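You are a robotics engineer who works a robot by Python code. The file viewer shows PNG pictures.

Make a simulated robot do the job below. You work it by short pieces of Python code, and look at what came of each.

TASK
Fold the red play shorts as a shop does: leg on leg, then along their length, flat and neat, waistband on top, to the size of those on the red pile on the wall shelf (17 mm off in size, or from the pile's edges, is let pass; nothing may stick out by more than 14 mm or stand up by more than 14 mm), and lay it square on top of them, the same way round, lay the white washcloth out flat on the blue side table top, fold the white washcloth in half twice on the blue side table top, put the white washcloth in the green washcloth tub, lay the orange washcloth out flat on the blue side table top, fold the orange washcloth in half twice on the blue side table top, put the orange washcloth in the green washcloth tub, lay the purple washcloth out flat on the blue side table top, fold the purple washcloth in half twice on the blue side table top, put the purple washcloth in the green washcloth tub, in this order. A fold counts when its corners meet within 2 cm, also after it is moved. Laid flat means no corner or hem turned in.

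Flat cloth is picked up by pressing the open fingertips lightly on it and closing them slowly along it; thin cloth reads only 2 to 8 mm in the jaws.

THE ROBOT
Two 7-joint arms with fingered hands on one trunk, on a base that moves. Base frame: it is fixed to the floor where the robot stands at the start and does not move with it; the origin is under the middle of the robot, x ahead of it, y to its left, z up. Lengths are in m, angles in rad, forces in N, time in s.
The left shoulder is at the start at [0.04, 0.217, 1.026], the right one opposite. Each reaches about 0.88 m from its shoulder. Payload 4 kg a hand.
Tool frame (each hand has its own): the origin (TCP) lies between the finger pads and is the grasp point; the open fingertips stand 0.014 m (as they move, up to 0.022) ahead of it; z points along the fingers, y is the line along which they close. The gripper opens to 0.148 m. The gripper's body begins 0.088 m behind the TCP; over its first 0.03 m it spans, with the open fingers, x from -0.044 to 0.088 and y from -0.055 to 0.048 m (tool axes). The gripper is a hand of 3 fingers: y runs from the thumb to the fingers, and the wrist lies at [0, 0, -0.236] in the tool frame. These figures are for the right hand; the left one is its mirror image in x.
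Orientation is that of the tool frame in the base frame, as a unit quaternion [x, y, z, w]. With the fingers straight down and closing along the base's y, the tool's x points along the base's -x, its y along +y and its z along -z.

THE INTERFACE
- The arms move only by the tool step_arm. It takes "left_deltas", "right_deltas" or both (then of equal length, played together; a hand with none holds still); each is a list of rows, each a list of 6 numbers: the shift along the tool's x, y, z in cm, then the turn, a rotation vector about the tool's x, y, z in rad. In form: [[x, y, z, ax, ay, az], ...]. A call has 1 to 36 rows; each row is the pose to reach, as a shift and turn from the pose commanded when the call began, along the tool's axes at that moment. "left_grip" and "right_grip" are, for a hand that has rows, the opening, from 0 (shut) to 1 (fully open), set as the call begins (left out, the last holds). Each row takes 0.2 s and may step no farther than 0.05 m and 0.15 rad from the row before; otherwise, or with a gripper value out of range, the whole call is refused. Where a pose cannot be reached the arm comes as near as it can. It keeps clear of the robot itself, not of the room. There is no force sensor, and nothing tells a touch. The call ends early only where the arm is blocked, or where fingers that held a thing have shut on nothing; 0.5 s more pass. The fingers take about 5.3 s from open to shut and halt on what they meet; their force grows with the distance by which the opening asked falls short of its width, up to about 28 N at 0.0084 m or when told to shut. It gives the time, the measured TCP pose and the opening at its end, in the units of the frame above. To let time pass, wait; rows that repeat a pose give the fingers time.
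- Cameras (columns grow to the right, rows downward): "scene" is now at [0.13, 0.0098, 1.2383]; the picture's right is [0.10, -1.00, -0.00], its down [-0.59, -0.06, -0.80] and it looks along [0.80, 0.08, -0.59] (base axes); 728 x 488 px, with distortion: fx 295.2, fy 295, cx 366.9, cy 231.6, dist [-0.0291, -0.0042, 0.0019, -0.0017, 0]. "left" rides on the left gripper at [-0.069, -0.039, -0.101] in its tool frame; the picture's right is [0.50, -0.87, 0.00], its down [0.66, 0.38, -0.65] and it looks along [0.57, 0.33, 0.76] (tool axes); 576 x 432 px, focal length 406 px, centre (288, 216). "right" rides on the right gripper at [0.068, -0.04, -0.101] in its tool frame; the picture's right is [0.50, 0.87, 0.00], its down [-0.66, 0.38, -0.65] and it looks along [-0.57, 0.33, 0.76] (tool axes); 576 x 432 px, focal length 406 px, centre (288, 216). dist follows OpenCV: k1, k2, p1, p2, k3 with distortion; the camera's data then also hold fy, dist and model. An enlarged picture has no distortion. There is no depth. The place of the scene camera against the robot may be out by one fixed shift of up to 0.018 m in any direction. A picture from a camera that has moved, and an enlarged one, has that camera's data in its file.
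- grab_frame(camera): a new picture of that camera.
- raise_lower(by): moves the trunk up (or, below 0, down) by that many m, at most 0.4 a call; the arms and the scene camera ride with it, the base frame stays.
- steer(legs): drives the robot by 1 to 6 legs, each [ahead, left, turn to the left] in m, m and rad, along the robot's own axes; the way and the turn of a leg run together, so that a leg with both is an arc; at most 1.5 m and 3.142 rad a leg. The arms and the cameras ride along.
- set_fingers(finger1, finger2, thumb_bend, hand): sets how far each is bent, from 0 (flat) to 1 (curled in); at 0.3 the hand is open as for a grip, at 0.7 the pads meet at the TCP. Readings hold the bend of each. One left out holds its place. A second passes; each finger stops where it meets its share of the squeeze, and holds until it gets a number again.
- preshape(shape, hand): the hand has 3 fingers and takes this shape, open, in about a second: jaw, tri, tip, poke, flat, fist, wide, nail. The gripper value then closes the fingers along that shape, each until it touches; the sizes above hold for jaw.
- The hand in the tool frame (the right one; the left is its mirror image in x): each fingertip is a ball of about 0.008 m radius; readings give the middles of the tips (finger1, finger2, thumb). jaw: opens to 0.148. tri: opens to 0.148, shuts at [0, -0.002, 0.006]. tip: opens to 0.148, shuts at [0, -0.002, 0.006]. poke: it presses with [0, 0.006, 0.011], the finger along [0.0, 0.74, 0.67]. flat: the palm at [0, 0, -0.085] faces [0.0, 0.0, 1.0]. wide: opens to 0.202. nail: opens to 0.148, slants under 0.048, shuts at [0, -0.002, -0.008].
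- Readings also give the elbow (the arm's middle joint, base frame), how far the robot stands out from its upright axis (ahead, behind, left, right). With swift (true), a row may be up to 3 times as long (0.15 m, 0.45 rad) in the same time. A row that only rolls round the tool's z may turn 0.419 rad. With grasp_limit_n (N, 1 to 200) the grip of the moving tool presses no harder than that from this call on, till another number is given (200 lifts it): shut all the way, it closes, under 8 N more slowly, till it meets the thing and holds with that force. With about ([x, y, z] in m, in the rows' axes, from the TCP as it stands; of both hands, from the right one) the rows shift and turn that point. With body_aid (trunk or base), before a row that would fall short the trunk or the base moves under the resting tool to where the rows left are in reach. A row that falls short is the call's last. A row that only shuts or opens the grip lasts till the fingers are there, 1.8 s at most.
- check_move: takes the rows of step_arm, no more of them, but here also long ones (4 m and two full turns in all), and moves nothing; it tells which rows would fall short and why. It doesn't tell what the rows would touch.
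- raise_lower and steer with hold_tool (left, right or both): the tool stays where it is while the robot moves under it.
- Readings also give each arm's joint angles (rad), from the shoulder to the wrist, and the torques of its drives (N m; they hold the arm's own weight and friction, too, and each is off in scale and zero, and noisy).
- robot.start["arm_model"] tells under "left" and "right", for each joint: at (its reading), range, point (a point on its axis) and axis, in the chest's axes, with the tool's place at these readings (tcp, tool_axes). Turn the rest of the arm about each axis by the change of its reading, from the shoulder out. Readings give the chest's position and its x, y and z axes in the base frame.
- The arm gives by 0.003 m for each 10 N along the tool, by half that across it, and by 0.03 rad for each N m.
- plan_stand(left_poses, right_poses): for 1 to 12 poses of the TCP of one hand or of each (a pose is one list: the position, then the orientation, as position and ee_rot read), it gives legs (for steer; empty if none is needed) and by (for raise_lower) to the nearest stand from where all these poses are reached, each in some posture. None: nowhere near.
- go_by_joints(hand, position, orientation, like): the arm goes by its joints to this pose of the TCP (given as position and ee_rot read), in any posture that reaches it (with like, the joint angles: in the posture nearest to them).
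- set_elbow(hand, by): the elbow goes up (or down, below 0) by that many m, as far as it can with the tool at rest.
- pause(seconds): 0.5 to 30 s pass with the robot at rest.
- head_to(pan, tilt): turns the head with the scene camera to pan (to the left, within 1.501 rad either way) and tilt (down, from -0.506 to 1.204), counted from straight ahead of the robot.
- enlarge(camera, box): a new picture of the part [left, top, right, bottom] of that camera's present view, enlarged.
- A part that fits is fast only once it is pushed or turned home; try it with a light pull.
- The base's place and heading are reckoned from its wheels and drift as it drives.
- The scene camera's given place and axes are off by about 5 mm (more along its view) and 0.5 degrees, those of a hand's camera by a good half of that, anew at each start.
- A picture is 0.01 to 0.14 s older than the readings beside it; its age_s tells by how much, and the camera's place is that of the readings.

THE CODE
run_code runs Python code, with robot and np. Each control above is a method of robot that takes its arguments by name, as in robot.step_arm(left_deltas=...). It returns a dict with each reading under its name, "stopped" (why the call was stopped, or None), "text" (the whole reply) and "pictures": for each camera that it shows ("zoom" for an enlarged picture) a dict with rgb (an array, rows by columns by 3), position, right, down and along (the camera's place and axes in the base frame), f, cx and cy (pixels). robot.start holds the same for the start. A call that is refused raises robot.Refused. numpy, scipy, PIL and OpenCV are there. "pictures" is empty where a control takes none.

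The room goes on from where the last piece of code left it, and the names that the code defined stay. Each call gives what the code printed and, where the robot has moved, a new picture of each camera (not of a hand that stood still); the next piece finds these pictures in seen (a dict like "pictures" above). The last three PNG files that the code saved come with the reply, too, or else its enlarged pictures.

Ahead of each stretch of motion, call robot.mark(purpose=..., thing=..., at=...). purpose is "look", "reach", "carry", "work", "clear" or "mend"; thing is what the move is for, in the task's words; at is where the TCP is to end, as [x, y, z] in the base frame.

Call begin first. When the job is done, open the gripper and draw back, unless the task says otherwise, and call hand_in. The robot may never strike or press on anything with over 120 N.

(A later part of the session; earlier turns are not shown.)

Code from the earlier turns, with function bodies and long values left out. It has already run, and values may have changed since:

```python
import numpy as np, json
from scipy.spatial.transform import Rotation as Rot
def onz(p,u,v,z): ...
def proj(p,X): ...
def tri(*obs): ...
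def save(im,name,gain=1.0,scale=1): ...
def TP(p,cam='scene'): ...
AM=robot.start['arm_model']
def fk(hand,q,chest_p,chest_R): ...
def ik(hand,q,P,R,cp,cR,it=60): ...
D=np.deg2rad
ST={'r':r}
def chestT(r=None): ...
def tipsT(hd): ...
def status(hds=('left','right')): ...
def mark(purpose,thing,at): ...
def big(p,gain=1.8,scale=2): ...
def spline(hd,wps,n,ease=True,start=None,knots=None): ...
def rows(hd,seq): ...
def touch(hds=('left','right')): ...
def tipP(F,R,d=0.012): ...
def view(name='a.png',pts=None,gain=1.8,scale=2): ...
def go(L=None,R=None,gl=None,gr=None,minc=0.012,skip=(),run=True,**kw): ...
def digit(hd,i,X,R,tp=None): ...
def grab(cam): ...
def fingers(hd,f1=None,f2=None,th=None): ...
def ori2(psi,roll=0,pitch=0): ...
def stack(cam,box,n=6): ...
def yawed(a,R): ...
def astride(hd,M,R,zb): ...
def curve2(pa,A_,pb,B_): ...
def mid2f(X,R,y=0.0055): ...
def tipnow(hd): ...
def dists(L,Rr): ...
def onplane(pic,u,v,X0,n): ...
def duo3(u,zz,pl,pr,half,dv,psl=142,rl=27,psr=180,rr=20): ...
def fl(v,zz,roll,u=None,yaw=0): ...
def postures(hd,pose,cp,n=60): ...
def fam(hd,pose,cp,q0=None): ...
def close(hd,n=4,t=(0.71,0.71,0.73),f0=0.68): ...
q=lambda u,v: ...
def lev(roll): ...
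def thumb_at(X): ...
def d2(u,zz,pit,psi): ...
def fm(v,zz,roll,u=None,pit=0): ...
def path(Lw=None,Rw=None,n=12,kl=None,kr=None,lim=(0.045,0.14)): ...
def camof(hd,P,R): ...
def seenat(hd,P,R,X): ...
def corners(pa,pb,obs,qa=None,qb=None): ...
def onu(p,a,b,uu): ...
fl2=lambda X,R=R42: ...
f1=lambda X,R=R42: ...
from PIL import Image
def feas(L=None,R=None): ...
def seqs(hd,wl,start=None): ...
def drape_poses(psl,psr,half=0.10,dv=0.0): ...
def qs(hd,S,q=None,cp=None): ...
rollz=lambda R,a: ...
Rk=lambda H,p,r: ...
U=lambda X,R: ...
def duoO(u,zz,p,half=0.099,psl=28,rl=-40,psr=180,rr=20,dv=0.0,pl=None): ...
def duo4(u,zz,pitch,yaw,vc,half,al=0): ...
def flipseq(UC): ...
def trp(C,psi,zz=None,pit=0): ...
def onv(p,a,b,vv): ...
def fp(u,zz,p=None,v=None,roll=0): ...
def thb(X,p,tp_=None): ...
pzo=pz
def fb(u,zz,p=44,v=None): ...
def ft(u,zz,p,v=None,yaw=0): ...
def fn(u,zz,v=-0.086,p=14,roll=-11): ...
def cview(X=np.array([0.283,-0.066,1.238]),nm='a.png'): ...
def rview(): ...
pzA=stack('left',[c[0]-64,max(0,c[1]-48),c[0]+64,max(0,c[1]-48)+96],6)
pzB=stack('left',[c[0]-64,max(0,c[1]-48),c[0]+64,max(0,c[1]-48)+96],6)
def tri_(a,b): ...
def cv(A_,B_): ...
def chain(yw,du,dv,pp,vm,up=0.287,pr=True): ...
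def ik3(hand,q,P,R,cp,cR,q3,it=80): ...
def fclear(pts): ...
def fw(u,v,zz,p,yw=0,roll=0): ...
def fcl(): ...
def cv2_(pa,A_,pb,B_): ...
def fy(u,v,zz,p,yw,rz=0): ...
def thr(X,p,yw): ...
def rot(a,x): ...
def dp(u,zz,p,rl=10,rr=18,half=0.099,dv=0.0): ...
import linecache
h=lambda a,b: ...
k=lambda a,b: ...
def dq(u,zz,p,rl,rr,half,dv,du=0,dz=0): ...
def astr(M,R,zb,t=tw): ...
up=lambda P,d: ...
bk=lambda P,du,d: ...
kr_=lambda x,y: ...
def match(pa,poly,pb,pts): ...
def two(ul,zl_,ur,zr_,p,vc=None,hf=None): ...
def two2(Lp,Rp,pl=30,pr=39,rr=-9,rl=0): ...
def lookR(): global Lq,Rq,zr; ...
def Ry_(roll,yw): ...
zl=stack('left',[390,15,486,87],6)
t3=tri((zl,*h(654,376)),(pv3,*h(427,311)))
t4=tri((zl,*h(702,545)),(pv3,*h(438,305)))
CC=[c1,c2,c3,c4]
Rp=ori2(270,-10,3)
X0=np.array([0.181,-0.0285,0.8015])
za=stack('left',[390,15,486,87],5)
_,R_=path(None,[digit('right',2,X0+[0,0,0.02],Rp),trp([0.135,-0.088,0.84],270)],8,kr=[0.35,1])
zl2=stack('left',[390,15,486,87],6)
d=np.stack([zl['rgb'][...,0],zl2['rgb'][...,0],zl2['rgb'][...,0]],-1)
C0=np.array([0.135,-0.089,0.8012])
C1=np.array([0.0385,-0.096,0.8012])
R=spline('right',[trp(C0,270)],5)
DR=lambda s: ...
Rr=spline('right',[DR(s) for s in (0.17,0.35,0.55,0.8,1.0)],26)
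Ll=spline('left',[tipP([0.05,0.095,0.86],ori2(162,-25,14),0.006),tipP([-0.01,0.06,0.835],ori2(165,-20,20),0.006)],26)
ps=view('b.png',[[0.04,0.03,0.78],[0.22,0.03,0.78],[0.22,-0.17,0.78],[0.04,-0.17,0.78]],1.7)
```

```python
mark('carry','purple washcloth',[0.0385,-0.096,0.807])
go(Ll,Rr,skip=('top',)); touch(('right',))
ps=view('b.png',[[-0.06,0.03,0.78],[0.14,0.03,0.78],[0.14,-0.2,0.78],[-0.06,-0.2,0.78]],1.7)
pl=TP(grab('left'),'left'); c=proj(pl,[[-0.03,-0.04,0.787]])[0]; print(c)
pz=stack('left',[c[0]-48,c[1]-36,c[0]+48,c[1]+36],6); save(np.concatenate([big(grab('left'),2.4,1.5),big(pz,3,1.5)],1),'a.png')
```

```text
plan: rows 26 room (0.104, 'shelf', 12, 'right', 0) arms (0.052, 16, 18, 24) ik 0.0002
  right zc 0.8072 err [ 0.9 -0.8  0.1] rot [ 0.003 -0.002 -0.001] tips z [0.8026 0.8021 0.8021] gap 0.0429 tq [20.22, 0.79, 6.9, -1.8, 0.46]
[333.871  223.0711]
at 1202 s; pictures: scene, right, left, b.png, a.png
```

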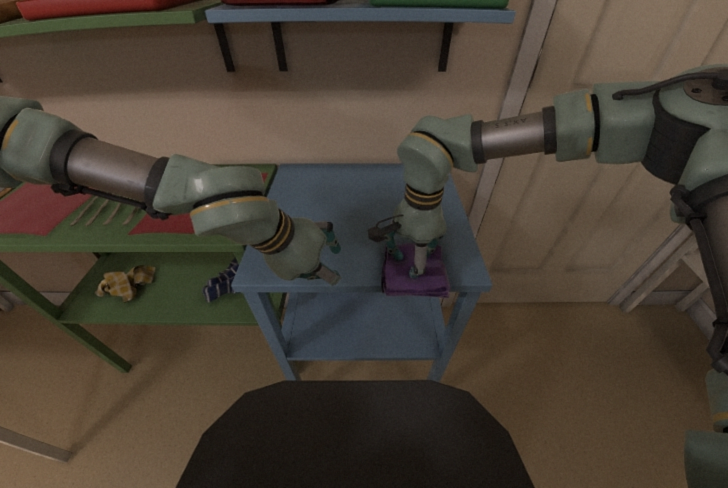

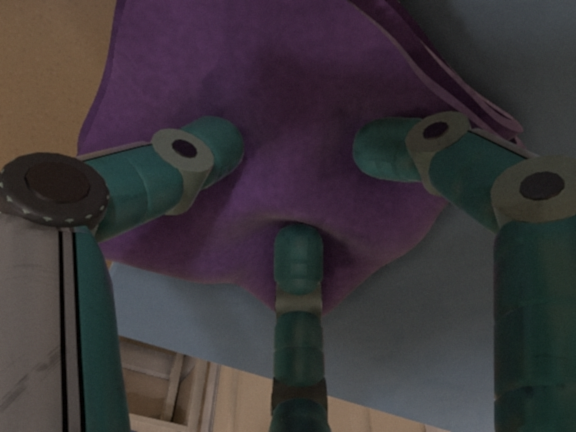

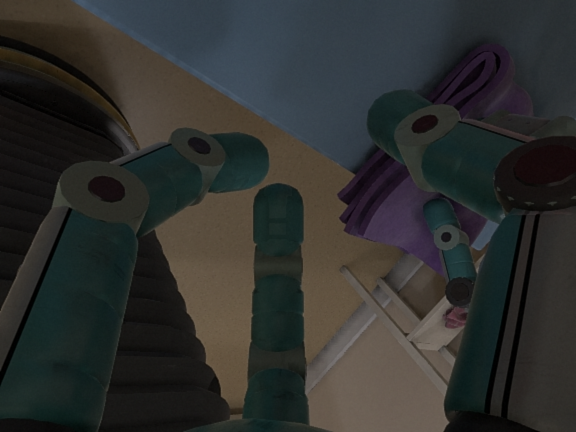

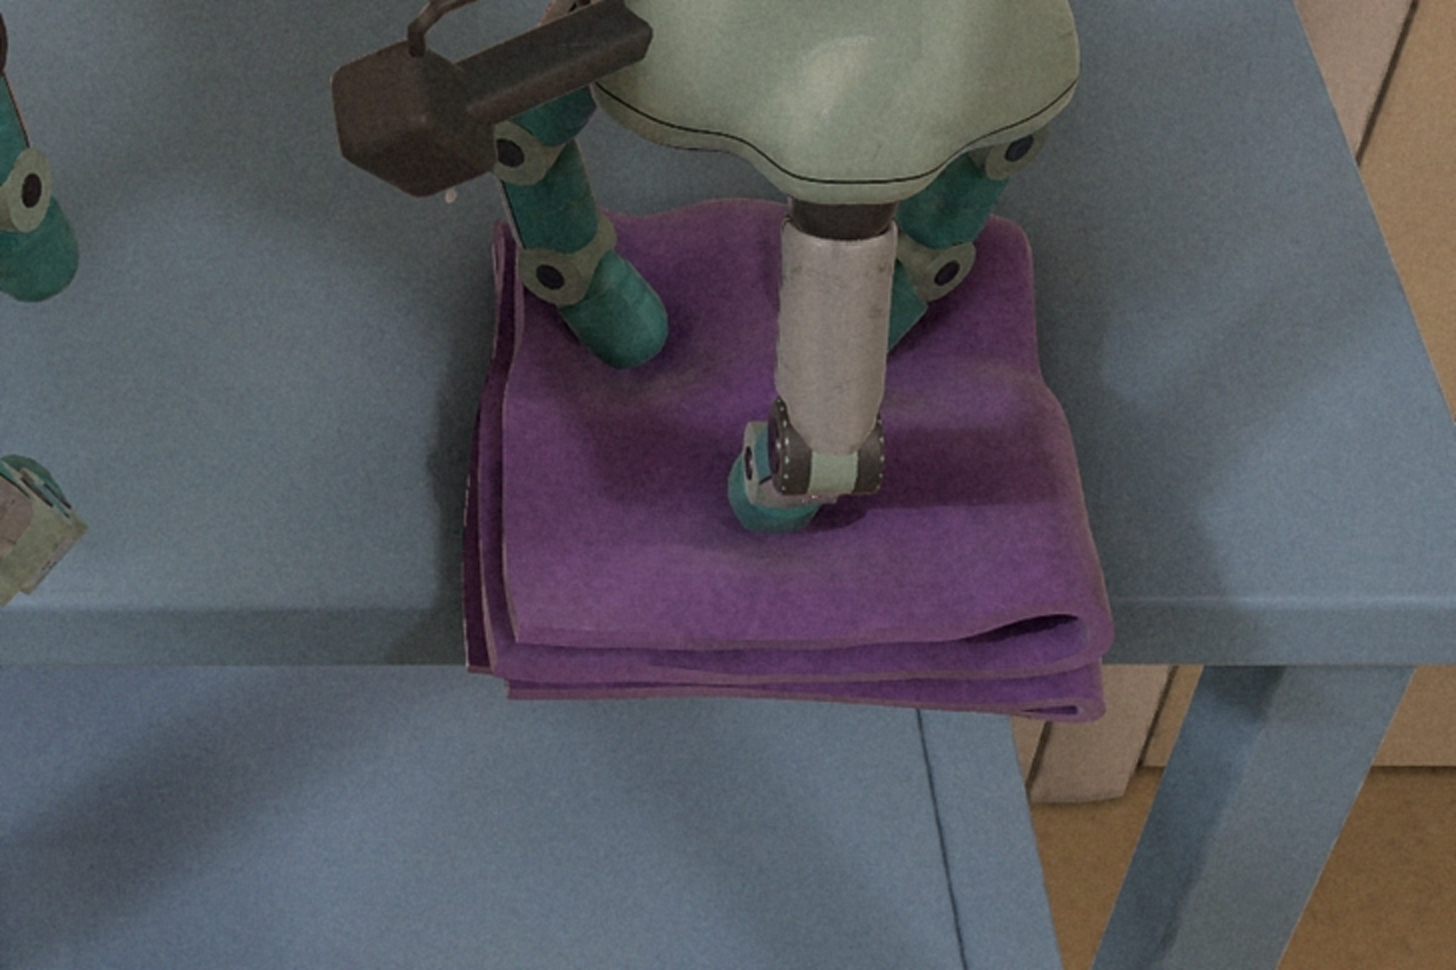

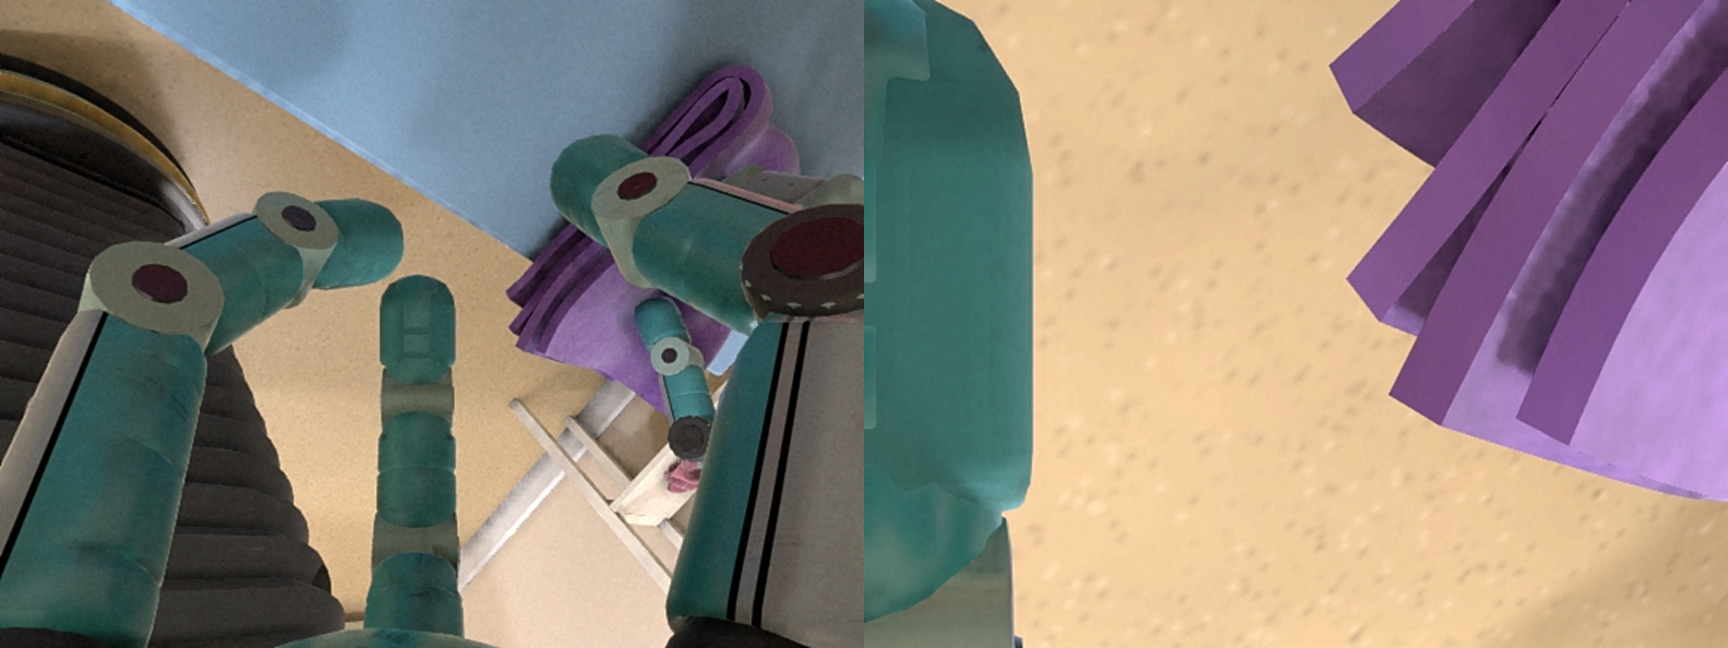

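```python
print(ST['r']['right_fingertips'],ST['r']['right_bend'],tipsT('right'))
c=proj(TP(grab('scene')),[[-0.027,-0.038,0.787]])[0]
pz2=stack('scene',[c[0]-16,c[1]-16,c[0]+32,c[1]+16],8); Image.fromarray(big(pz2,2.4,2)).save('b.png')
hk=lambda x,y:(k(x-864,y))
for i,(a,b) in {1:((1342,89),(469,668)),2:((1363,299),(508,692)),3:((1417,411),(498,676)),4:((1544,430),(518,645))}.items():
    print(i,tri((pz,*hk(*a)),(ps,*h(*b))))
print('right end',onz(ps,*h(1113,640),0.80),onz(ps,*h(1100,718),0.785),'nose',onz(ps,*h(730,200),0.805),'mid end',onz(ps,*h(780,698),0.785),onz(ps,*h(780,645),0.80))
```

```text
[[0.0241, 0.014, 0.0048], [-0.0234, 0.0133, 0.0052], [0.0001, -0.0296, 0.0051]] [0.59, 0.6, 0.58] [[ 0.0528 -0.0723  0.8026]
 [ 0.0533 -0.1198  0.8021]
 [ 0.0098 -0.0974  0.8021]]
1 (array([-0.0168, -0.0374,  0.7787]), [0.0006, 0.0006])
2 (array([-0.0273, -0.0443,  0.7856]), [0.0006, 0.0006])
3 (array([-0.03  , -0.0422,  0.7959]), [0.0012, 0.0012])
4 (array([-0.0261, -0.0462,  0.8013]), [0.0017, 0.0017])
right end [-0.0259 -0.16    0.8   ] [-0.0335 -0.1588  0.785 ] nose [ 0.0874 -0.0977  0.805 ] mid end [-0.0289 -0.0972  0.785 ] [-0.027  -0.0957  0.8   ]
at 1202 s; pictures: b.png
```

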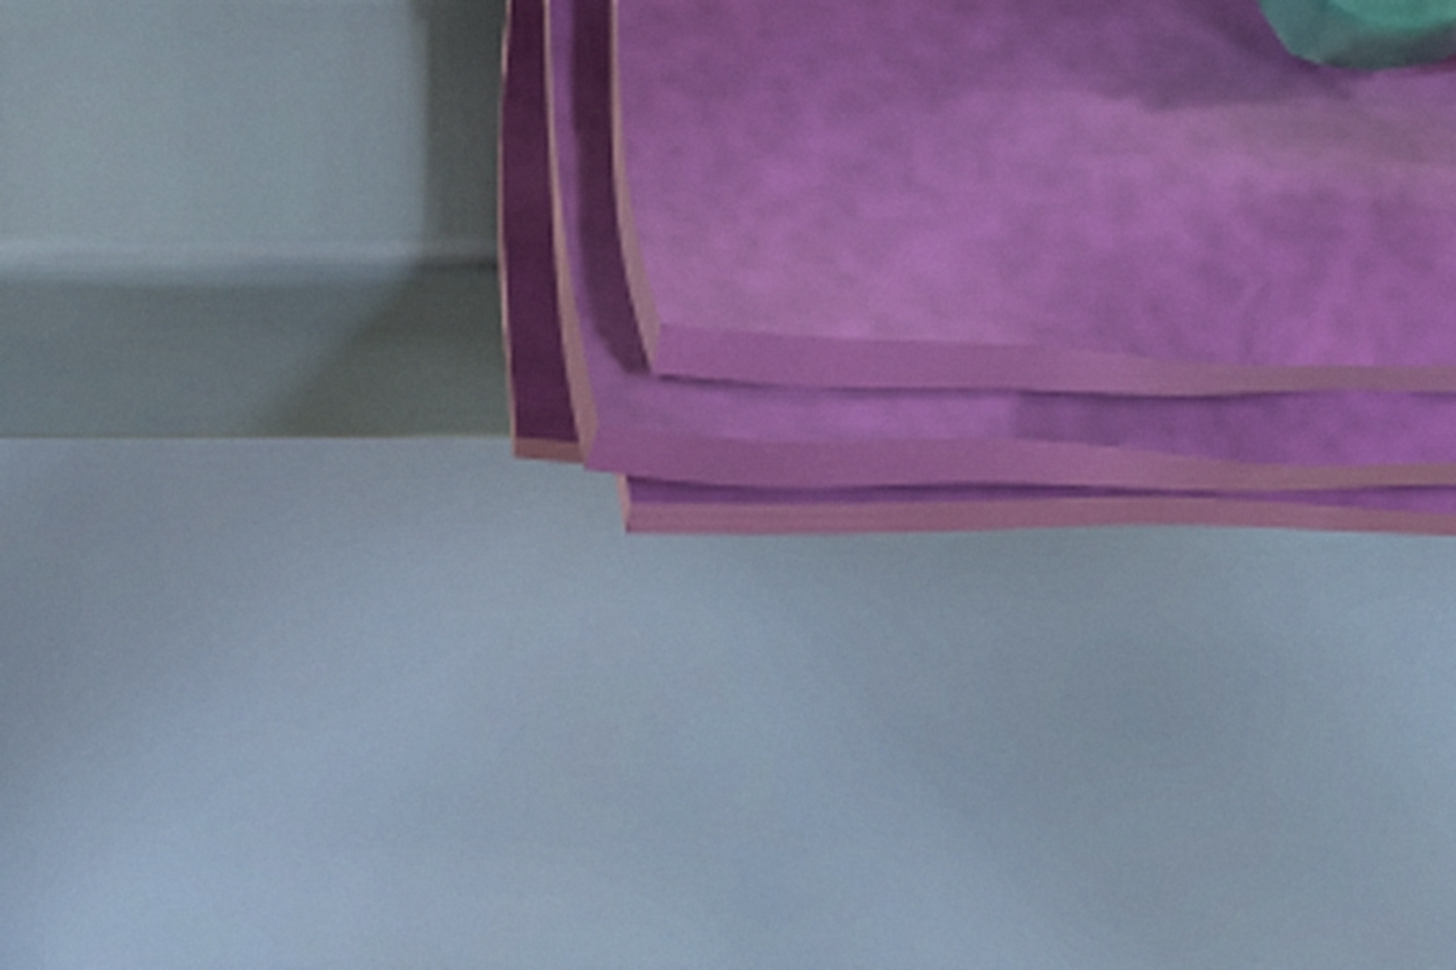

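```python
try:
    print(pzo['position'])
    for nm,x,zs in [(1,(130,222),(0.776,0.779,0.782)),(2,(432,388),(0.782,0.785,0.788)),(3,(520,433),(0.786,0.789,0.792)),(4,(916,204),(0.792,0.797,0.802))]:
        print(nm,[np.round(onz(pzo,*h(*x),z),4).tolist() for z in zs])
except Exception as ex: print(ex)
try:
    Cq=corners(pzA,pzB,{1:([(437,415),(440,376)],[(344,424),(326,389)]),3:([(415,663),(404,628)],[(385,639),(346,606)]),4:([(655,499),(627,464)],[(664,486),(616,458)])},h,h)
    print([np.round(onz(pzB,*h(339,594),z),4) for z in (1.2255,1.2275)])
    save(np.concatenate([big(pzo,3,1),big(pzA,2.6,1),big(pzB,2.6,1)],1),'a.png')
except Exception as ex: print(ex)
```

```text
[-0.0761 -0.035   0.8562]
1 [[0.0013, -0.0681, 0.776], [-0.0016, -0.0669, 0.779], [-0.0045, -0.0657, 0.782]]
2 [[0.0053, -0.0787, 0.782], [0.0021, -0.0769, 0.785], [-0.0012, -0.0751, 0.788]]
3 [[0.0041, -0.0803, 0.786], [0.0007, -0.0784, 0.789], [-0.0027, -0.0764, 0.792]]
4 [[0.0214, -0.0834, 0.792], [0.0138, -0.0796, 0.797], [0.0062, -0.0759, 0.802]]
1 [ 0.2788 -0.0659  1.2172] [[0.2783, -0.0659, 1.219], [0.2793, -0.0659, 1.2154]] [0.0, 0.0]
3 [ 0.2715 -0.0692  1.2301] [[0.2715, -0.0691, 1.2323], [0.2715, -0.0693, 1.2279]] [0.0001, 0.0001]
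4 [ 0.2862 -0.066   1.2379] [[0.2864, -0.0662, 1.2399], [0.286, -0.0659, 1.2359]] [0.0, 0.0]
1 3 horizontal 8.0 3D 15.2
1 4 horizontal 7.4 3D 22.0
3 4 horizontal 15.0 3D 16.9
[array([ 0.2722, -0.07  ,  1.2255]), array([ 0.2716, -0.0686,  1.2275])]
at 1202 s; pictures: a.png
```

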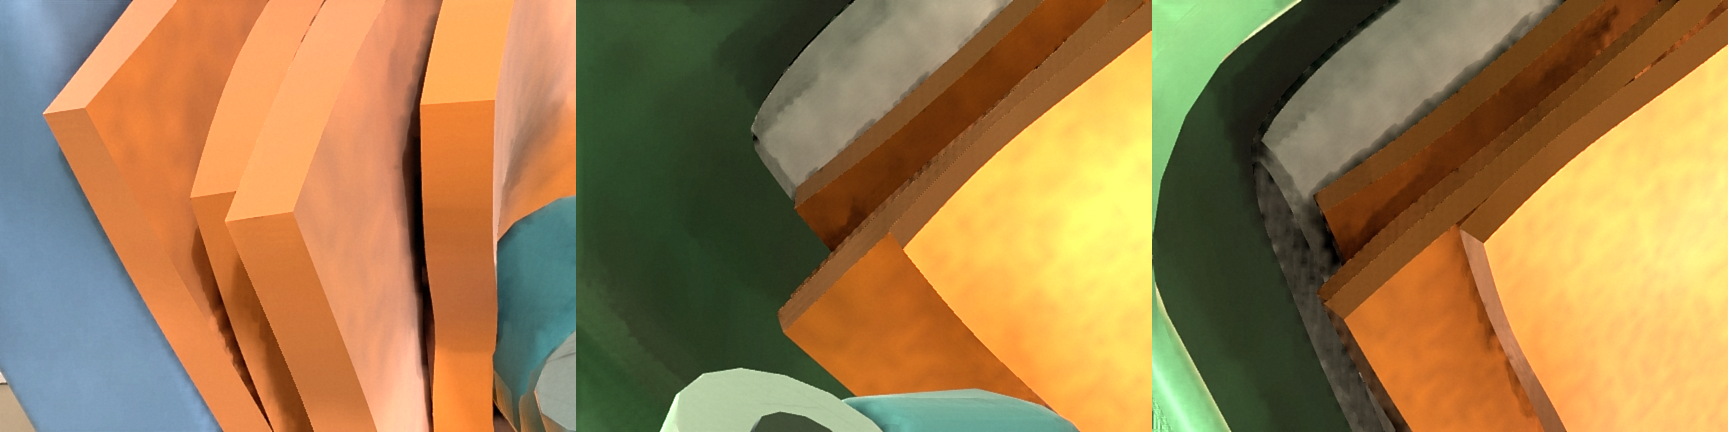

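```python
print(np.round(AM['left']['range'],2).tolist()); print(np.round(AM['right']['range'],2).tolist())
status()
def Rh(p,yw): return Rot.from_rotvec([0,-D(p-90),0]).as_matrix()@yawed(yw,ori2(180,0,90))
def chk(hd,S):
    t=robot.check_move(**{hd+'_deltas':rows(hd,S)})['text']
    if 'fall short' not in t: return 'ok'
    l=[l for l in t.split('\n') if 'short' in l][0]; return l[l.find('row'):][:130]
for hd,sg in (('left',-1),('right',1)):
  for du,dz in ((0,0),(0.10,0),(0.10,0.2),(0.2,0.2)):
    for yw in (0,25,45):
        out=[]
        for p in (70,90,110):
            o=np.array([du,0,dz]); v0=-0.10
            pre=tipP(np.array([-0.05,v0-sg*0.05,0.84])+o,Rh(45,sg*yw*0.6),0.006)
            S=spline(hd,[pre,tipP(np.array([-0.05,v0-sg*0.02,0.77])+o,Rh(p,sg*yw),0.006),tipP(np.array([-0.018,v0,0.775])+o,Rh(p,sg*yw),0.006)],24)
            r_=chk(hd,S); out.append(r_ if r_=='ok' else r_[r_.find('('):][:48])
        print(hd,du,dz,yw,out)
```

```text
[[-1.15, 2.97], [-0.4, 2.57], [-2.57, 2.57], [0.03, 2.51], [-2.86, 2.86], [-2.86, 2.86], [-3.0, 3.0]]
[[-1.15, 2.97], [-0.4, 2.57], [-2.57, 2.57], [0.03, 2.51], [-2.86, 2.86], [-2.86, 2.86], [-3.0, 3.0]]
left tcp [-0.0115  0.0617  0.8404] err mm [ 0.4 -0.3  0.1] rot 0.007 gap 0.0332 bend [0.68, 0.68, 0.52] 
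   q [2.009, 0.583, -2.072, 2.255, -2.126, 0.962, 1.211] elb [-0.128  0.399  1.158] (0.114, 'top', 15)
right tcp [ 0.0394 -0.0968  0.8073] err mm [ 0.9 -0.8  0.1] rot 0.004 gap 0.0429 bend [0.59, 0.6, 0.58] 
   q [1.922, 0.396, -2.066, 1.723, -1.684, 1.398, -2.37] elb [-0.089 -0.329  1.142] (0.087, 'top', 15)
arms 0.053 t 1202.4 chest z 1.0351 robot [-0.4608  0.0014  0.006 ] stopped None
left 0 0 0 ["(row 16: the arm would meet the robot's body; sh", "(row 13: the arm would meet the robot's body; sh", "(row 11: the arm would meet the robot's body; sh"]
left 0 0 25 ['(row 12: joint 5 at its end (1 is at the shoulde', '(row 10: joint 5 at its end (1 is at the shoulde', '(row 8: joint 5 at its end (1 is at the shoulder']
left 0 0 45 ['(row 8: joint 5 at its end (1 is at the shoulder', '(row 7: joint 5 at its end (1 is at the shoulder', '(row 6: joint 5 at its end (1 is at the shoulder']
left 0.1 0 0 ['(row 18: joint 2, 5 at its end (1 is at the shou', "(row 15: the arm would meet the robot's body; sh", '(row 13: joint 2, 5 at its end (1 is at the shou']
left 0.1 0 25 ['(row 13: joint 5 at its end (1 is at the shoulde', '(row 11: joint 5 at its end (1 is at the shoulde', '(row 9: joint 5 at its end (1 is at the shoulder']
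left 0.1 0 45 ['(row 11: joint 5 at its end (1 is at the shoulde', '(row 9: joint 5 at its end (1 is at the shoulder', '(row 7: joint 5 at its end (1 is at the shoulder']
left 0.1 0.2 0 ['(row 12: the arm would meet the other arm; short', '(row 10: the arm would meet the other arm; short', '(row 9: the arm would meet the other arm; short ']
left 0.1 0.2 25 ['(row 12: the arm would meet the other arm; short', '(row 10: the arm would meet the other arm; short', '(row 9: the arm would meet the other arm; short ']
left 0.1 0.2 45 ['(row 12: the arm would meet the other arm; short', '(row 10: the arm would meet the other arm; short', '(row 9: the arm would meet the other arm; short ']
left 0.2 0.2 0 ['(row 15: the arm would meet the other arm; short', '(row 12: the arm would meet the other arm; short', '(row 7: the arm would meet the other arm; short ']
left 0.2 0.2 25 ['(row 17: the arm would meet the other arm; short', '(row 14: the arm would meet the other arm; short', '(row 13: the arm would meet the other arm; short']
left 0.2 0.2 45 ['ok', '(row 18: joint 5 at its end (1 is at the shoulde', '(row 16: joint 5 at its end (1 is at the shoulde']
right 0 0 0 ['(row 11: joint 3, 7 at its end (1 is at the shou', '(row 11: joint 3, 7 at its end (1 is at the shou', '(row 10: joint 3, 7 at its end (1 is at the shou']
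right 0 0 25 ['(row 15: joint 4 at its end (1 is at the shoulde', '(row 14: joint 4 at its end (1 is at the shoulde', '(row 13: joint 4 at its end (1 is at the shoulde']
right 0 0 45 ['(row 17: joint 4 at its end (1 is at the shoulde', '(row 16: joint 4 at its end (1 is at the shoulde', '(row 15: joint 4 at its end (1 is at the shoulde']
right 0.1 0 0 ['(row 6: joint 7 at its end (1 is at the shoulder', '(row 6: joint 7 at its end (1 is at the shoulder', '(row 6: joint 7 at its end (1 is at the shoulder']
right 0.1 0 25 ['(row 20: joint 5 at its end (1 is at the shoulde', '(row 19: joint 5 at its end (1 is at the shoulde', '(row 17: joint 5 at its end (1 is at the shoulde']
right 0.1 0 45 ['ok', 'ok', 'ok']
right 0.1 0.2 0 ['(row 5: joint 7 at its end (1 is at the shoulder', '(row 5: joint 7 at its end (1 is at the shoulder', '(row 4: joint 7 at its end (1 is at the shoulder']
right 0.1 0.2 25 ['(row 22: joint 4, 5 at its end (1 is at the shou', '(row 20: joint 4, 5 at its end (1 is at the shou', '(row 19: joint 4, 5 at its end (1 is at the shou']
right 0.1 0.2 45 ['ok', 'ok', 'ok']
right 0.2 0.2 0 ['(row 4: joint 7 at its end (1 is at the shoulder', '(row 4: joint 7 at its end (1 is at the shoulder', '(row 4: joint 7 at its end (1 is at the shoulder']
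right 0.2 0.2 25 ['(row 22: joint 5 at its end (1 is at the shoulde', '(row 21: joint 5 at its end (1 is at the shoulde', '(row 19: joint 5 at its end (1 is at the shoulde']
right 0.2 0.2 45 ['ok', 'ok', 'ok']
at 1202 s; pictures: scene
```

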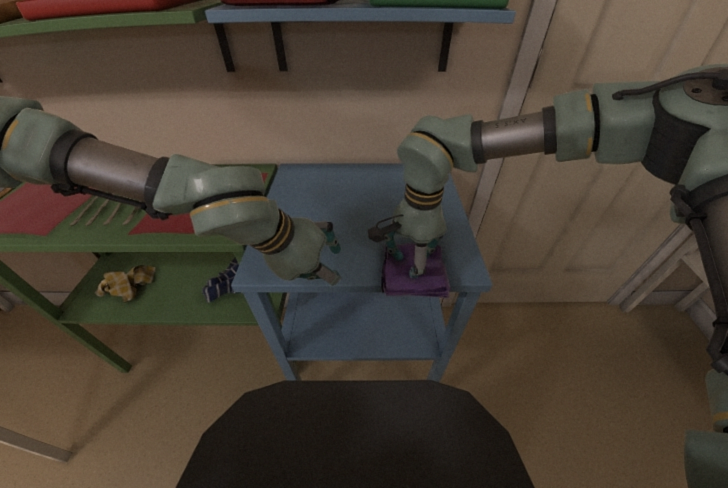

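```python
cp,cR=chestT()
for yw in (0,15,25):
    for p in (90,105):
        P,R=tipP([-0.02,-0.105,0.778],Rh(p,yw),0.006)
        try:
            F_=fam('right',P,R)
            print(yw,p,len(F_)); 
            for x in F_[::max(1,len(F_)//5)]: print('   ',x)
        except Exception as ex: print(ex); break
```

```text
matmul: Input operand 0 does not have enough dimensions (has 0, gufunc core with signature (n?,k),(k,m?)->(n?,m?) requires 1)
matmul: Input operand 0 does not have enough dimensions (has 0, gufunc core with signature (n?,k),(k,m?)->(n?,m?) requires 1)
matmul: Input operand 0 does not have enough dimensions (has 0, gufunc core with signature (n?,k),(k,m?)->(n?,m?) requires 1)
at 1202 s; pictures: none, as the robot has not moved
```

```python
lo_,hi_=np.array(AM['right']['range']).T
def swivel(hd,q,P,R,n=60,step=-0.01):
    """follow the null space so that the elbow sinks (step<0)"""
    out=[]; q=np.array(q,float)
    for _ in range(n):
        p,Rt,pts,axs=fk(hd,q,cp,cR); J=np.vstack([np.cross(axs,p-pts).T,0.3*axs.T]); nv=np.linalg.svd(J)[2][-1]
        dz=(fk(hd,q+1e-3*nv,cp,cR)[2][3,2]-pts[3,2])/1e-3
        if abs(dz)<0.01: break
        d=nv*step/dz; d*=min(1,0.15/np.abs(d).max()); q,er,pts=ik(hd,q+d,P,R,cp,cR)
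        if er>1e-3: break
        out.append((q.copy(),pts))
    return out
q0=np.array(ST['r']['right_joint angles'])
for yw in (10,20):
  PRE=tipP([-0.035,-0.17,0.85],yawed(yw,ori2(180,10,40)),0.006)
  S=spline('right',[trp([0.03,-0.096,0.83],361),trp([0.02,-0.15,0.87],300,pit=6),trp([0.0,-0.18,0.87],240,pit=18),PRE],26)
  print(yw,chk('right',S)); q1=qs('right',S)[-1][:7]; print(np.round(q1,2))
  sw=swivel('right',q1,*PRE)
  for q_,pts in sw[4::6]:
    res=[]
    for p in (90,105):
        S2=spline('right',[tipP([-0.055,-0.125,0.785],Rh(p-15,yw),0.006),tipP([-0.045,-0.112,0.752],Rh(p,yw),0.006),tipP([-0.018,-0.105,0.755],Rh(p,yw),0.006),tipP([-0.018,-0.105,0.778],Rh(p,yw),0.006)],20,start=PRE)
        Q=qs('right',S2,q=q_); res.append((round(Q[:,-1].max(),4),round(float(np.min(np.minimum(Q[:,:7]-lo_,hi_-Q[:,:7]))),2),np.round(Q[-1,:7],1).tolist()))
    print('  elbow',np.round(pts[3],2),np.round(q_,1),res)
```

```text
10 row 24, 25, 26 (row 24: joint 4 at its end (1 is at the shoulder); short by 0.005 m and 0.07 rad; the last pose is in reach with t
[ 1.76  1.05 -1.81  2.48 -2.68  1.4   1.1 ]
20 row 25, 26 (row 25: joint 4 at its end (1 is at the shoulder); short by 0.003 m and 0.035 rad; the last pose is in reach with the 
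[ 1.74  1.13 -1.79  2.48 -2.5   1.19  0.88]
at 1202 s; pictures: scene
```

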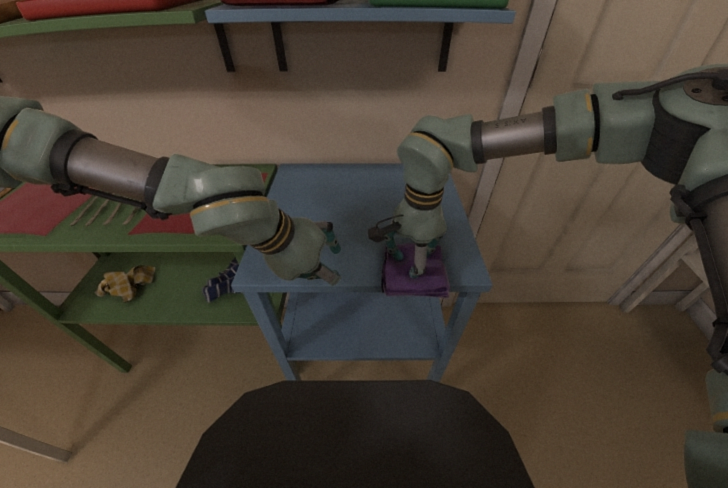

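```python
def sh(P,du,dz=0): return (P[0]+np.array([du,0,dz]),P[1])
for du in (0.12,):
 for yw in (10,20):
  PRE=sh(tipP([-0.035,-0.17,0.85],yawed(yw,ori2(180,10,40)),0.006),du)
  S=spline('right',[trp([0.03,-0.096,0.83],361),trp([0.02+du/2,-0.15,0.87],300,pit=6),trp([du,-0.18,0.87],240,pit=18),PRE],26)
  print(yw,chk('right',S)); q1=qs('right',S)[-1][:7]; print(np.round(q1,2))
  sw=swivel('right',q1,*PRE)
  for q_,pts in sw[4::6]:
    res=[]
    for p in (90,105):
        S2=spline('right',[sh(x,du) for x in [tipP([-0.055,-0.125,0.785],Rh(p-15,yw),0.006),tipP([-0.045,-0.112,0.752],Rh(p,yw),0.006),tipP([-0.018,-0.105,0.755],Rh(p,yw),0.006),tipP([-0.018,-0.105,0.778],Rh(p,yw),0.006)]],20,start=PRE)
        Q=qs('right',S2,q=q_); res.append((round(float(Q[:,-1].max()),4),round(float(np.min(np.minimum(Q[:,:7]-lo_,hi_-Q[:,:7]))),2),np.round(Q[-1,:7],1).tolist()))
    print('  elbow',np.round(pts[3],2),res)
print('right edge')
for uu in (0.065,0.085):
  for yw in (0,-10,-20):
    out=[]
    for rl in (90,100,110):
        Rr_=lambda r_:Rot.from_rotvec([D(r_-90),0,0]).as_matrix()@yawed(yw,ori2(270,90,0))
        S=spline('right',[trp([0.03,-0.096,0.83],361),trp([0.05,-0.2,0.86],300),tipP([uu,-0.31,0.82],ori2(270,45,0),0.006),tipP([uu,-0.31,0.76],Rr_(rl-10),0.006),tipP([uu,-0.272,0.745],Rr_(rl),0.006),tipP([uu,-0.272,0.775],Rr_(rl),0.006)],36)
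        r_=chk('right',S); out.append(r_ if r_=='ok' else r_[r_.find('('):][:60])
    print(uu,yw,out)
```

```text
10 ok
[ 1.72  0.93 -1.79  2.17 -2.46  1.15  0.9 ]
  elbow [-0.18 -0.49  1.02] [(0.3081, 0.03, [1.9, -0.4, -2.5, 2.3, -2.8, 2.1, 2.9]), (0.3615, 0.03, [1.8, -0.4, -2.5, 2.1, -2.8, 2.3, 2.8])]
  elbow [-0.18 -0.48  0.96] [(0.3081, 0.03, [1.9, -0.4, -2.5, 2.3, -2.8, 2.1, 2.9]), (0.3615, 0.03, [1.8, -0.4, -2.5, 2.1, -2.8, 2.3, 2.8])]
  elbow [-0.18 -0.45  0.9 ] [(0.3081, 0.03, [1.9, -0.4, -2.5, 2.3, -2.8, 2.1, 2.9]), (0.3615, 0.03, [1.8, -0.4, -2.5, 2.1, -2.8, 2.3, 2.8])]
  elbow [-0.18 -0.44  0.89] [(0.3081, 0.03, [1.9, -0.4, -2.5, 2.3, -2.8, 2.1, 2.9]), (0.3615, 0.03, [1.8, -0.4, -2.5, 2.1, -2.8, 2.3, 2.8])]
  elbow [-0.18 -0.44  0.89] [(0.3081, 0.03, [1.9, -0.4, -2.5, 2.3, -2.8, 2.1, 2.9]), (0.3615, 0.03, [1.8, -0.4, -2.5, 2.1, -2.8, 2.3, 2.8])]
  elbow [-0.18 -0.44  0.89] [(0.3081, 0.03, [1.9, -0.4, -2.5, 2.3, -2.8, 2.1, 2.9]), (0.3615, 0.03, [1.8, -0.4, -2.5, 2.1, -2.8, 2.3, 2.8])]
  elbow [-0.18 -0.44  0.89] [(0.3081, 0.03, [1.9, -0.4, -2.5, 2.3, -2.8, 2.1, 2.9]), (0.3615, 0.03, [1.8, -0.4, -2.5, 2.1, -2.8, 2.3, 2.8])]
  elbow [-0.18 -0.44  0.89] [(0.3081, 0.03, [1.9, -0.4, -2.5, 2.3, -2.8, 2.1, 2.9]), (0.3615, 0.03, [1.8, -0.4, -2.5, 2.1, -2.8, 2.3, 2.8])]
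  elbow [-0.18 -0.44  0.89] [(0.3081, 0.03, [1.9, -0.4, -2.5, 2.3, -2.8, 2.1, 2.9]), (0.3615, 0.03, [1.8, -0.4, -2.5, 2.1, -2.8, 2.3, 2.8])]
  elbow [-0.18 -0.44  0.89] [(0.3081, 0.03, [1.9, -0.4, -2.5, 2.3, -2.8, 2.1, 2.9]), (0.3615, 0.03, [1.8, -0.4, -2.5, 2.1, -2.8, 2.3, 2.8])]
20 ok
[ 1.71  0.97 -1.77  2.1  -2.25  1.01  0.63]
  elbow [-0.19 -0.5   1.01] [(0.1991, 0.03, [0.0, -0.3, 0.2, 2.0, -2.6, 0.9, -1.1]), (0.1293, 0.03, [-0.0, 0.0, -0.1, 1.9, -1.7, 0.3, -1.5])]
  elbow [-0.19 -0.49  0.95] [(0.197, 0.03, [0.0, -0.3, 0.2, 2.0, -2.6, 0.9, -1.1]), (0.1286, 0.03, [-0.0, 0.0, -0.1, 1.9, -1.7, 0.3, -1.5])]
  elbow [-0.19 -0.46  0.89] [(0.1961, 0.03, [0.0, -0.3, 0.2, 2.0, -2.6, 0.9, -1.1]), (0.1282, 0.03, [-0.0, 0.0, -0.1, 1.9, -1.7, 0.3, -1.5])]
  elbow [-0.18 -0.42  0.85] [(0.1961, 0.03, [0.0, -0.3, 0.2, 2.0, -2.6, 0.9, -1.1]), (0.1282, 0.03, [-0.0, 0.0, -0.1, 1.9, -1.7, 0.3, -1.5])]
  elbow [-0.18 -0.42  0.85] [(0.1961, 0.03, [0.0, -0.3, 0.2, 2.0, -2.6, 0.9, -1.1]), (0.1282, 0.03, [-0.0, 0.0, -0.1, 1.9, -1.7, 0.3, -1.5])]
  elbow [-0.18 -0.42  0.85] [(0.1961, 0.03, [0.0, -0.3, 0.2, 2.0, -2.6, 0.9, -1.1]), (0.1282, 0.03, [-0.0, 0.0, -0.1, 1.9, -1.7, 0.3, -1.5])]
  elbow [-0.18 -0.42  0.85] [(0.1961, 0.03, [0.0, -0.3, 0.2, 2.0, -2.6, 0.9, -1.1]), (0.1282, 0.03, [-0.0, 0.0, -0.1, 1.9, -1.7, 0.3, -1.5])]
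  elbow [-0.18 -0.42  0.85] [(0.1961, 0.03, [0.0, -0.3, 0.2, 2.0, -2.6, 0.9, -1.1]), (0.1282, 0.03, [-0.0, 0.0, -0.1, 1.9, -1.7, 0.3, -1.5])]
  elbow [-0.18 -0.42  0.85] [(0.1961, 0.03, [0.0, -0.3, 0.2, 2.0, -2.6, 0.9, -1.1]), (0.1282, 0.03, [-0.0, 0.0, -0.1, 1.9, -1.7, 0.3, -1.5])]
  elbow [-0.18 -0.42  0.85] [(0.1961, 0.03, [0.0, -0.3, 0.2, 2.0, -2.6, 0.9, -1.1]), (0.1282, 0.03, [-0.0, 0.0, -0.1, 1.9, -1.7, 0.3, -1.5])]
right edge
0.065 0 ['ok', '(row 32: joint 7 at its end (1 is at the shoulder); short by', '(row 31: joint 7 at its end (1 is at the shoulder); short by']
0.065 -10 ['ok', 'ok', 'ok']
0.065 -20 ['ok', 'ok', 'ok']
0.085 0 ['(row 32: joint 7 at its end (1 is at the shoulder); short by', '(row 31: joint 7 at its end (1 is at the shoulder); short by', '(row 30: joint 7 at its end (1 is at the shoulder); short by']
0.085 -10 ['ok', 'ok', '(row 33: joint 7 at its end (1 is at the shoulder); short by']
0.085 -20 ['ok', 'ok', 'ok']
at 1202 s; pictures: scene
```

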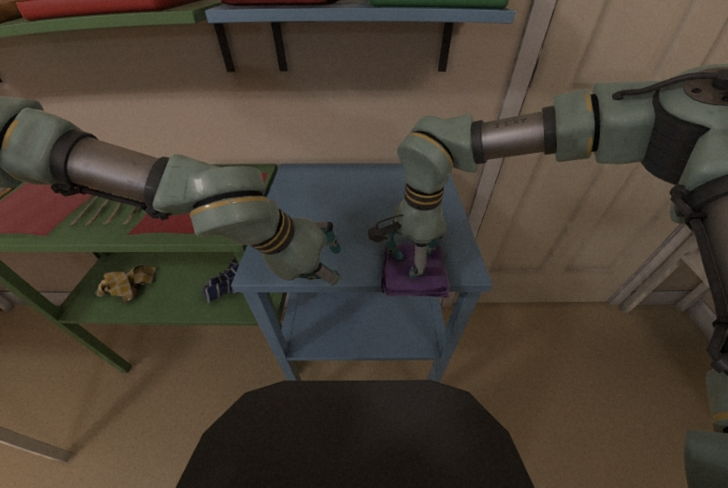

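```python
C2=np.array([0.049,-0.099,0.8016])
mark('reach','purple washcloth',[0.049,-0.099,0.808])
R=spline('right',[trp(C1,361.5,0.822),trp((C1+C2)/2,325,0.834),trp(C2,280,0.826)],16,knots=[0.17,0.56,1])
go(None,R,skip=('top',))
fingers('right',0.595,0.595,0.595); print(ST['r']['right_fingertips'])
ps=view('b.png',[[-0.06,0.03,0.78],[0.14,0.03,0.78],[0.14,-0.2,0.78],[-0.06,-0.2,0.78]],1.7)
pzb=pz; pz=stack('left',[310,170,406,242],6); save(np.concatenate([big(grab('left'),2.4,1.5),big(pz,3,1.5)],1),'a.png')
c=proj(TP(grab('scene')),[[-0.027,-0.038,0.787]])[0]
pz2=stack('scene',[c[0]-16,c[1]-16,c[0]+32,c[1]+16],8); Image.fromarray(big(pz2,2.4,1.5)).save('c.png')
```

```text
plan: rows 16 room (0.135, 'legR', 15, 'right', 0) arms (0.052, 16, 18, 0) ik 0.0001
[[0.0248, 0.0145, 0.0059], [-0.0249, 0.0142, 0.0055], [-0.0002, -0.0277, 0.0065]]
at 1208 s; pictures: scene, right, b.png, a.png, c.png
```

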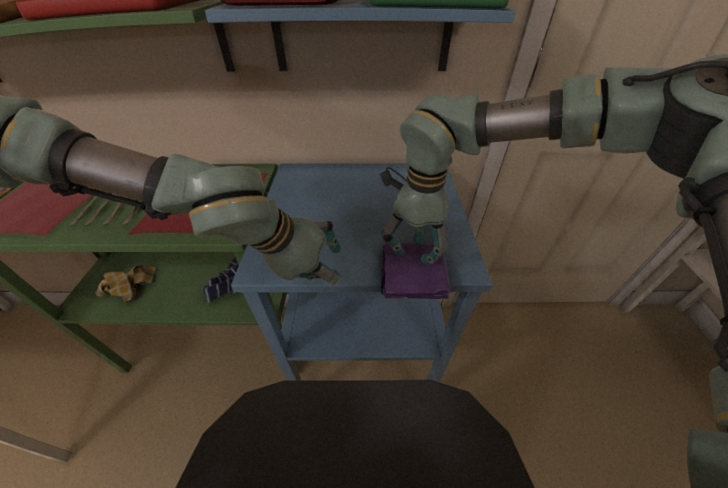

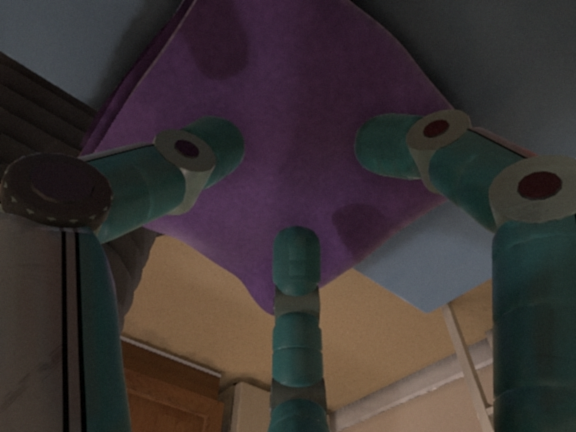

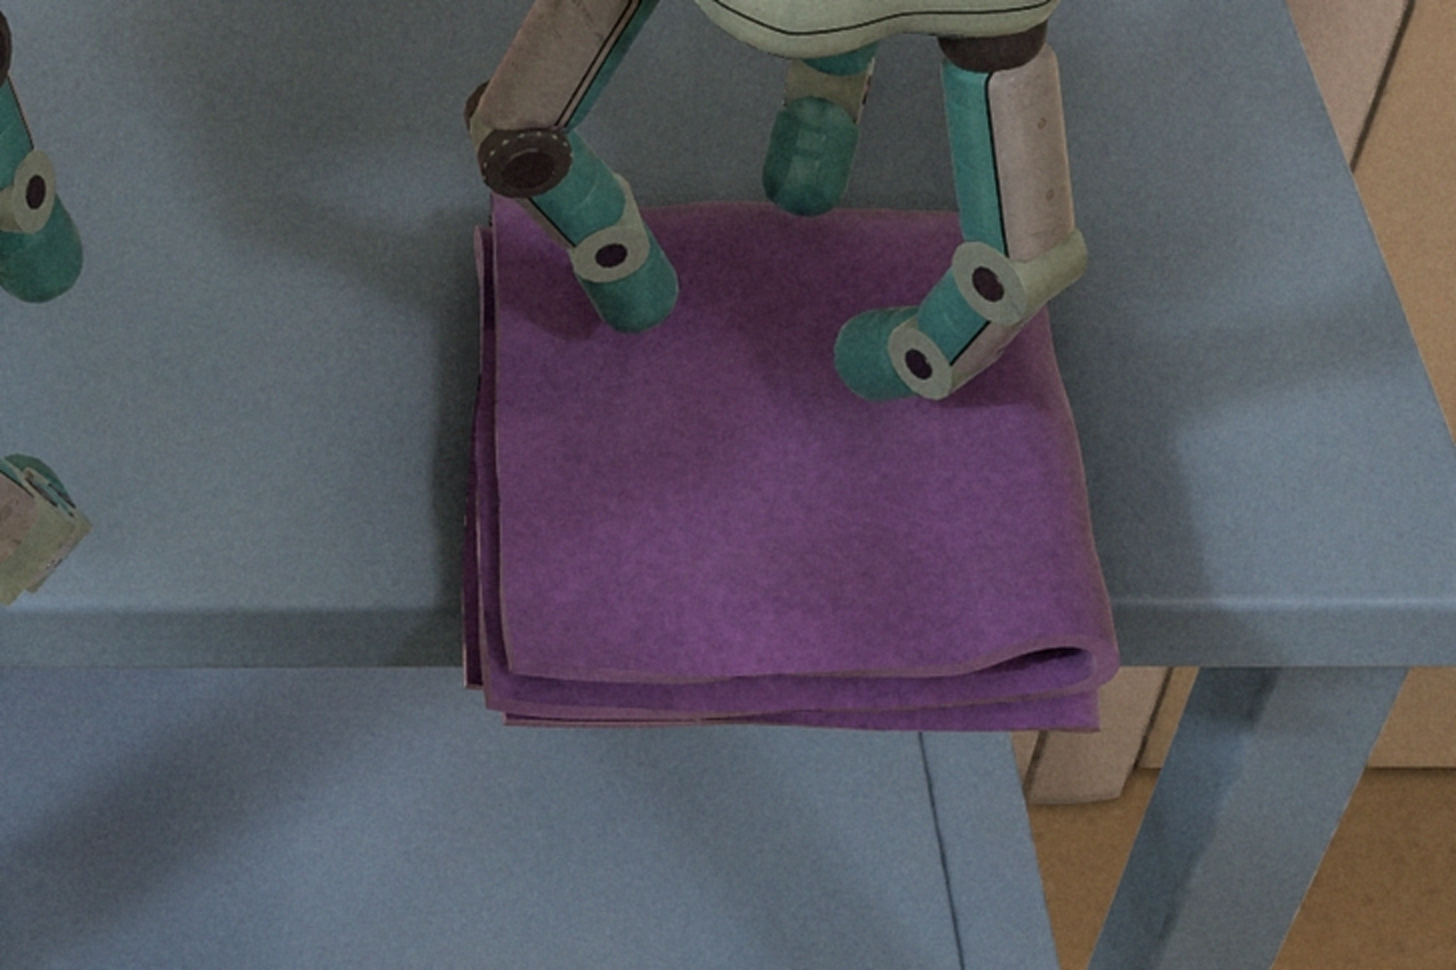

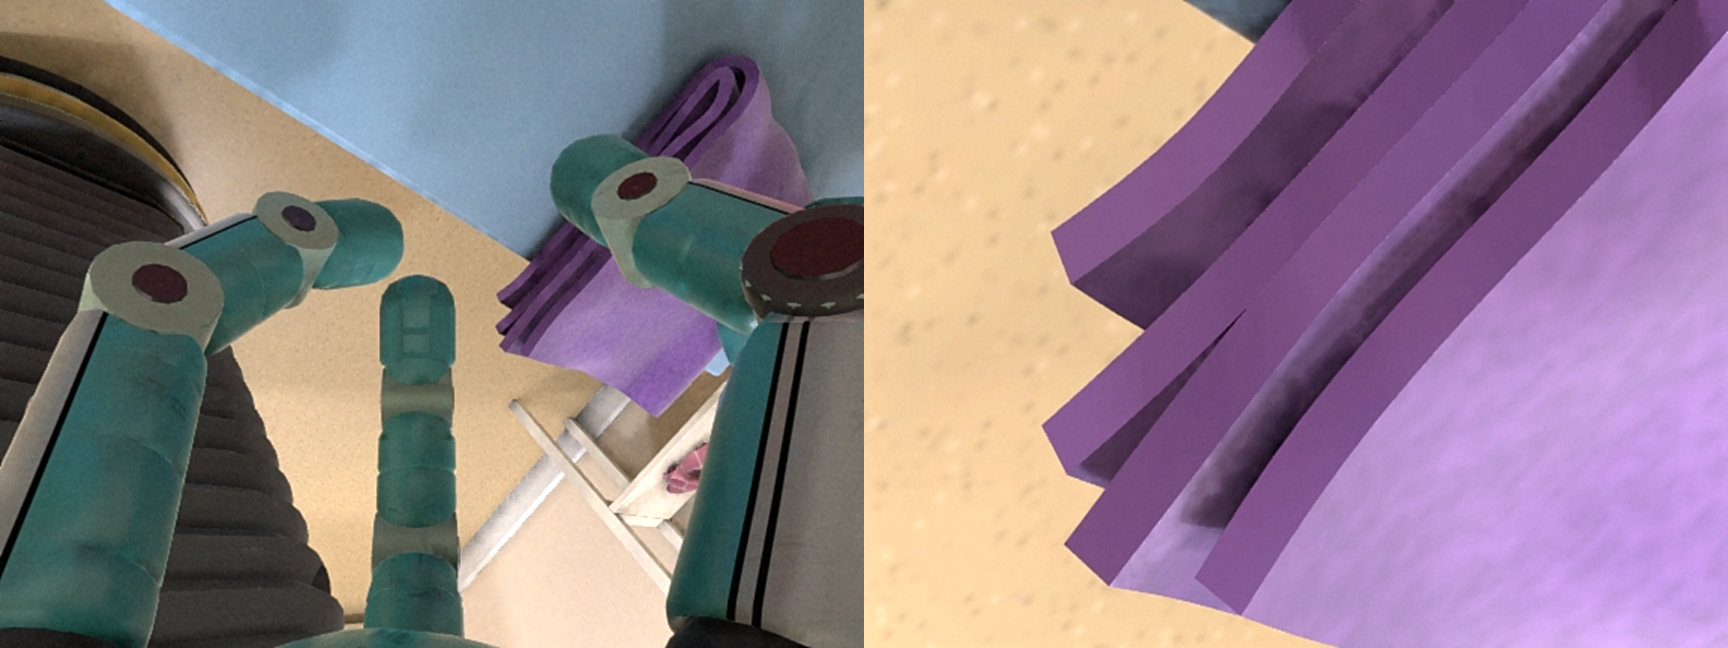

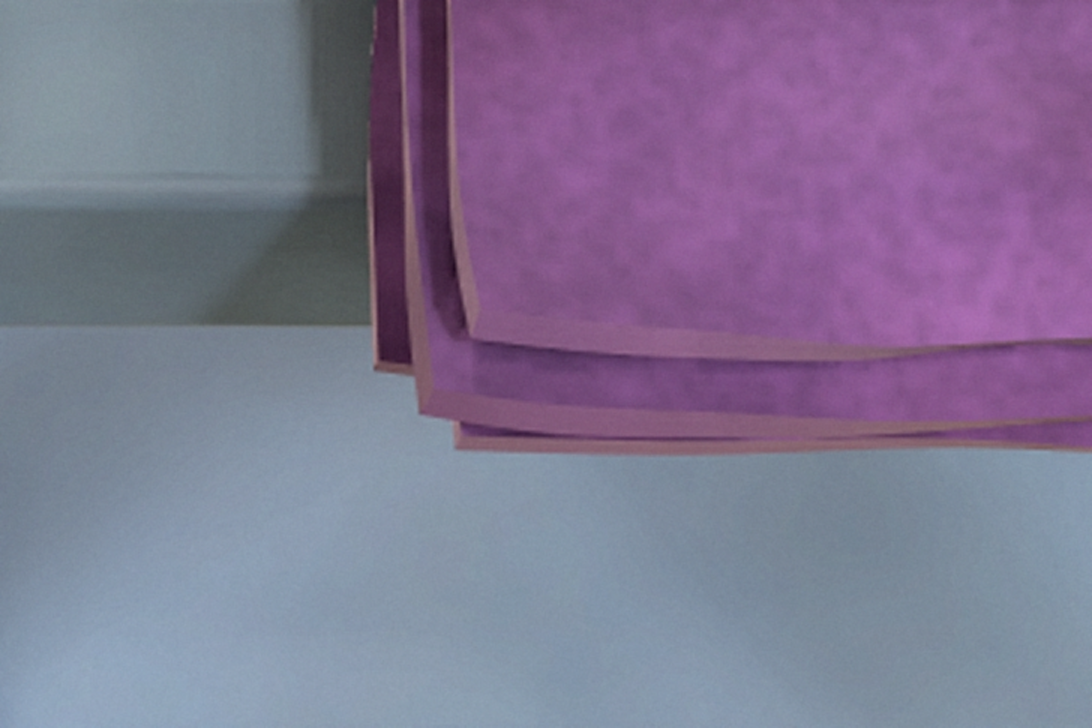

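```python
def cmeas(pa,qa,pb,qb,obs):
    C={}
    for i,(a,b) in obs.items():
        t=tri((pa,*qa(*a)),(pb,*qb(*b))); C[i]=t[0]; print(i,np.round(t[0],4),t[1])
    ks=list(C); print({'%d-%d'%(i,j):(round(float(1000*np.linalg.norm((C[i]-C[j])[:2])),1),round(float(1000*np.linalg.norm(C[i]-C[j])),1)) for i in ks for j in ks if i<j}); return C
Cn=cmeas(pz,hk,pz2,k,{1:((1062,259),(377,366)),2:((1056,450),(458,441)),3:((1089,564),(427,401)),4:((1219,596),(475,326))})
print('right end',onz(ps,*h(1118,665),0.80),onz(ps,*h(1098,730),0.782),'nose',onz(ps,*h(730,205),0.80),onz(ps,*h(490,200),0.803),'mid end',onz(ps,*h(780,726),0.78),onz(ps,*h(780,678),0.795))
```

```text
1 [-0.0196 -0.0363  0.7769] [0.0005, 0.0005]
2 [-0.0307 -0.0433  0.7809] [0.0005, 0.0005]
3 [-0.0336 -0.0399  0.7917] [0.0006, 0.0006]
4 [-0.0298 -0.0442  0.7983] [0.0006, 0.0006]
{'1-2': (13.1, 13.7), '1-3': (14.4, 20.7), '1-4': (12.9, 25.0), '2-3': (4.5, 11.7), '2-4': (1.2, 17.4), '3-4': (5.7, 8.7)}
right end [-0.0311 -0.1605  0.8   ] [-0.0338 -0.1596  0.782 ] nose [ 0.0926 -0.0987  0.8   ] [ 0.0913 -0.0445  0.803 ] mid end [-0.0316 -0.0975  0.78  ] [-0.0306 -0.0959  0.795 ]
at 1208 s; pictures: none, as the robot has not moved
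```

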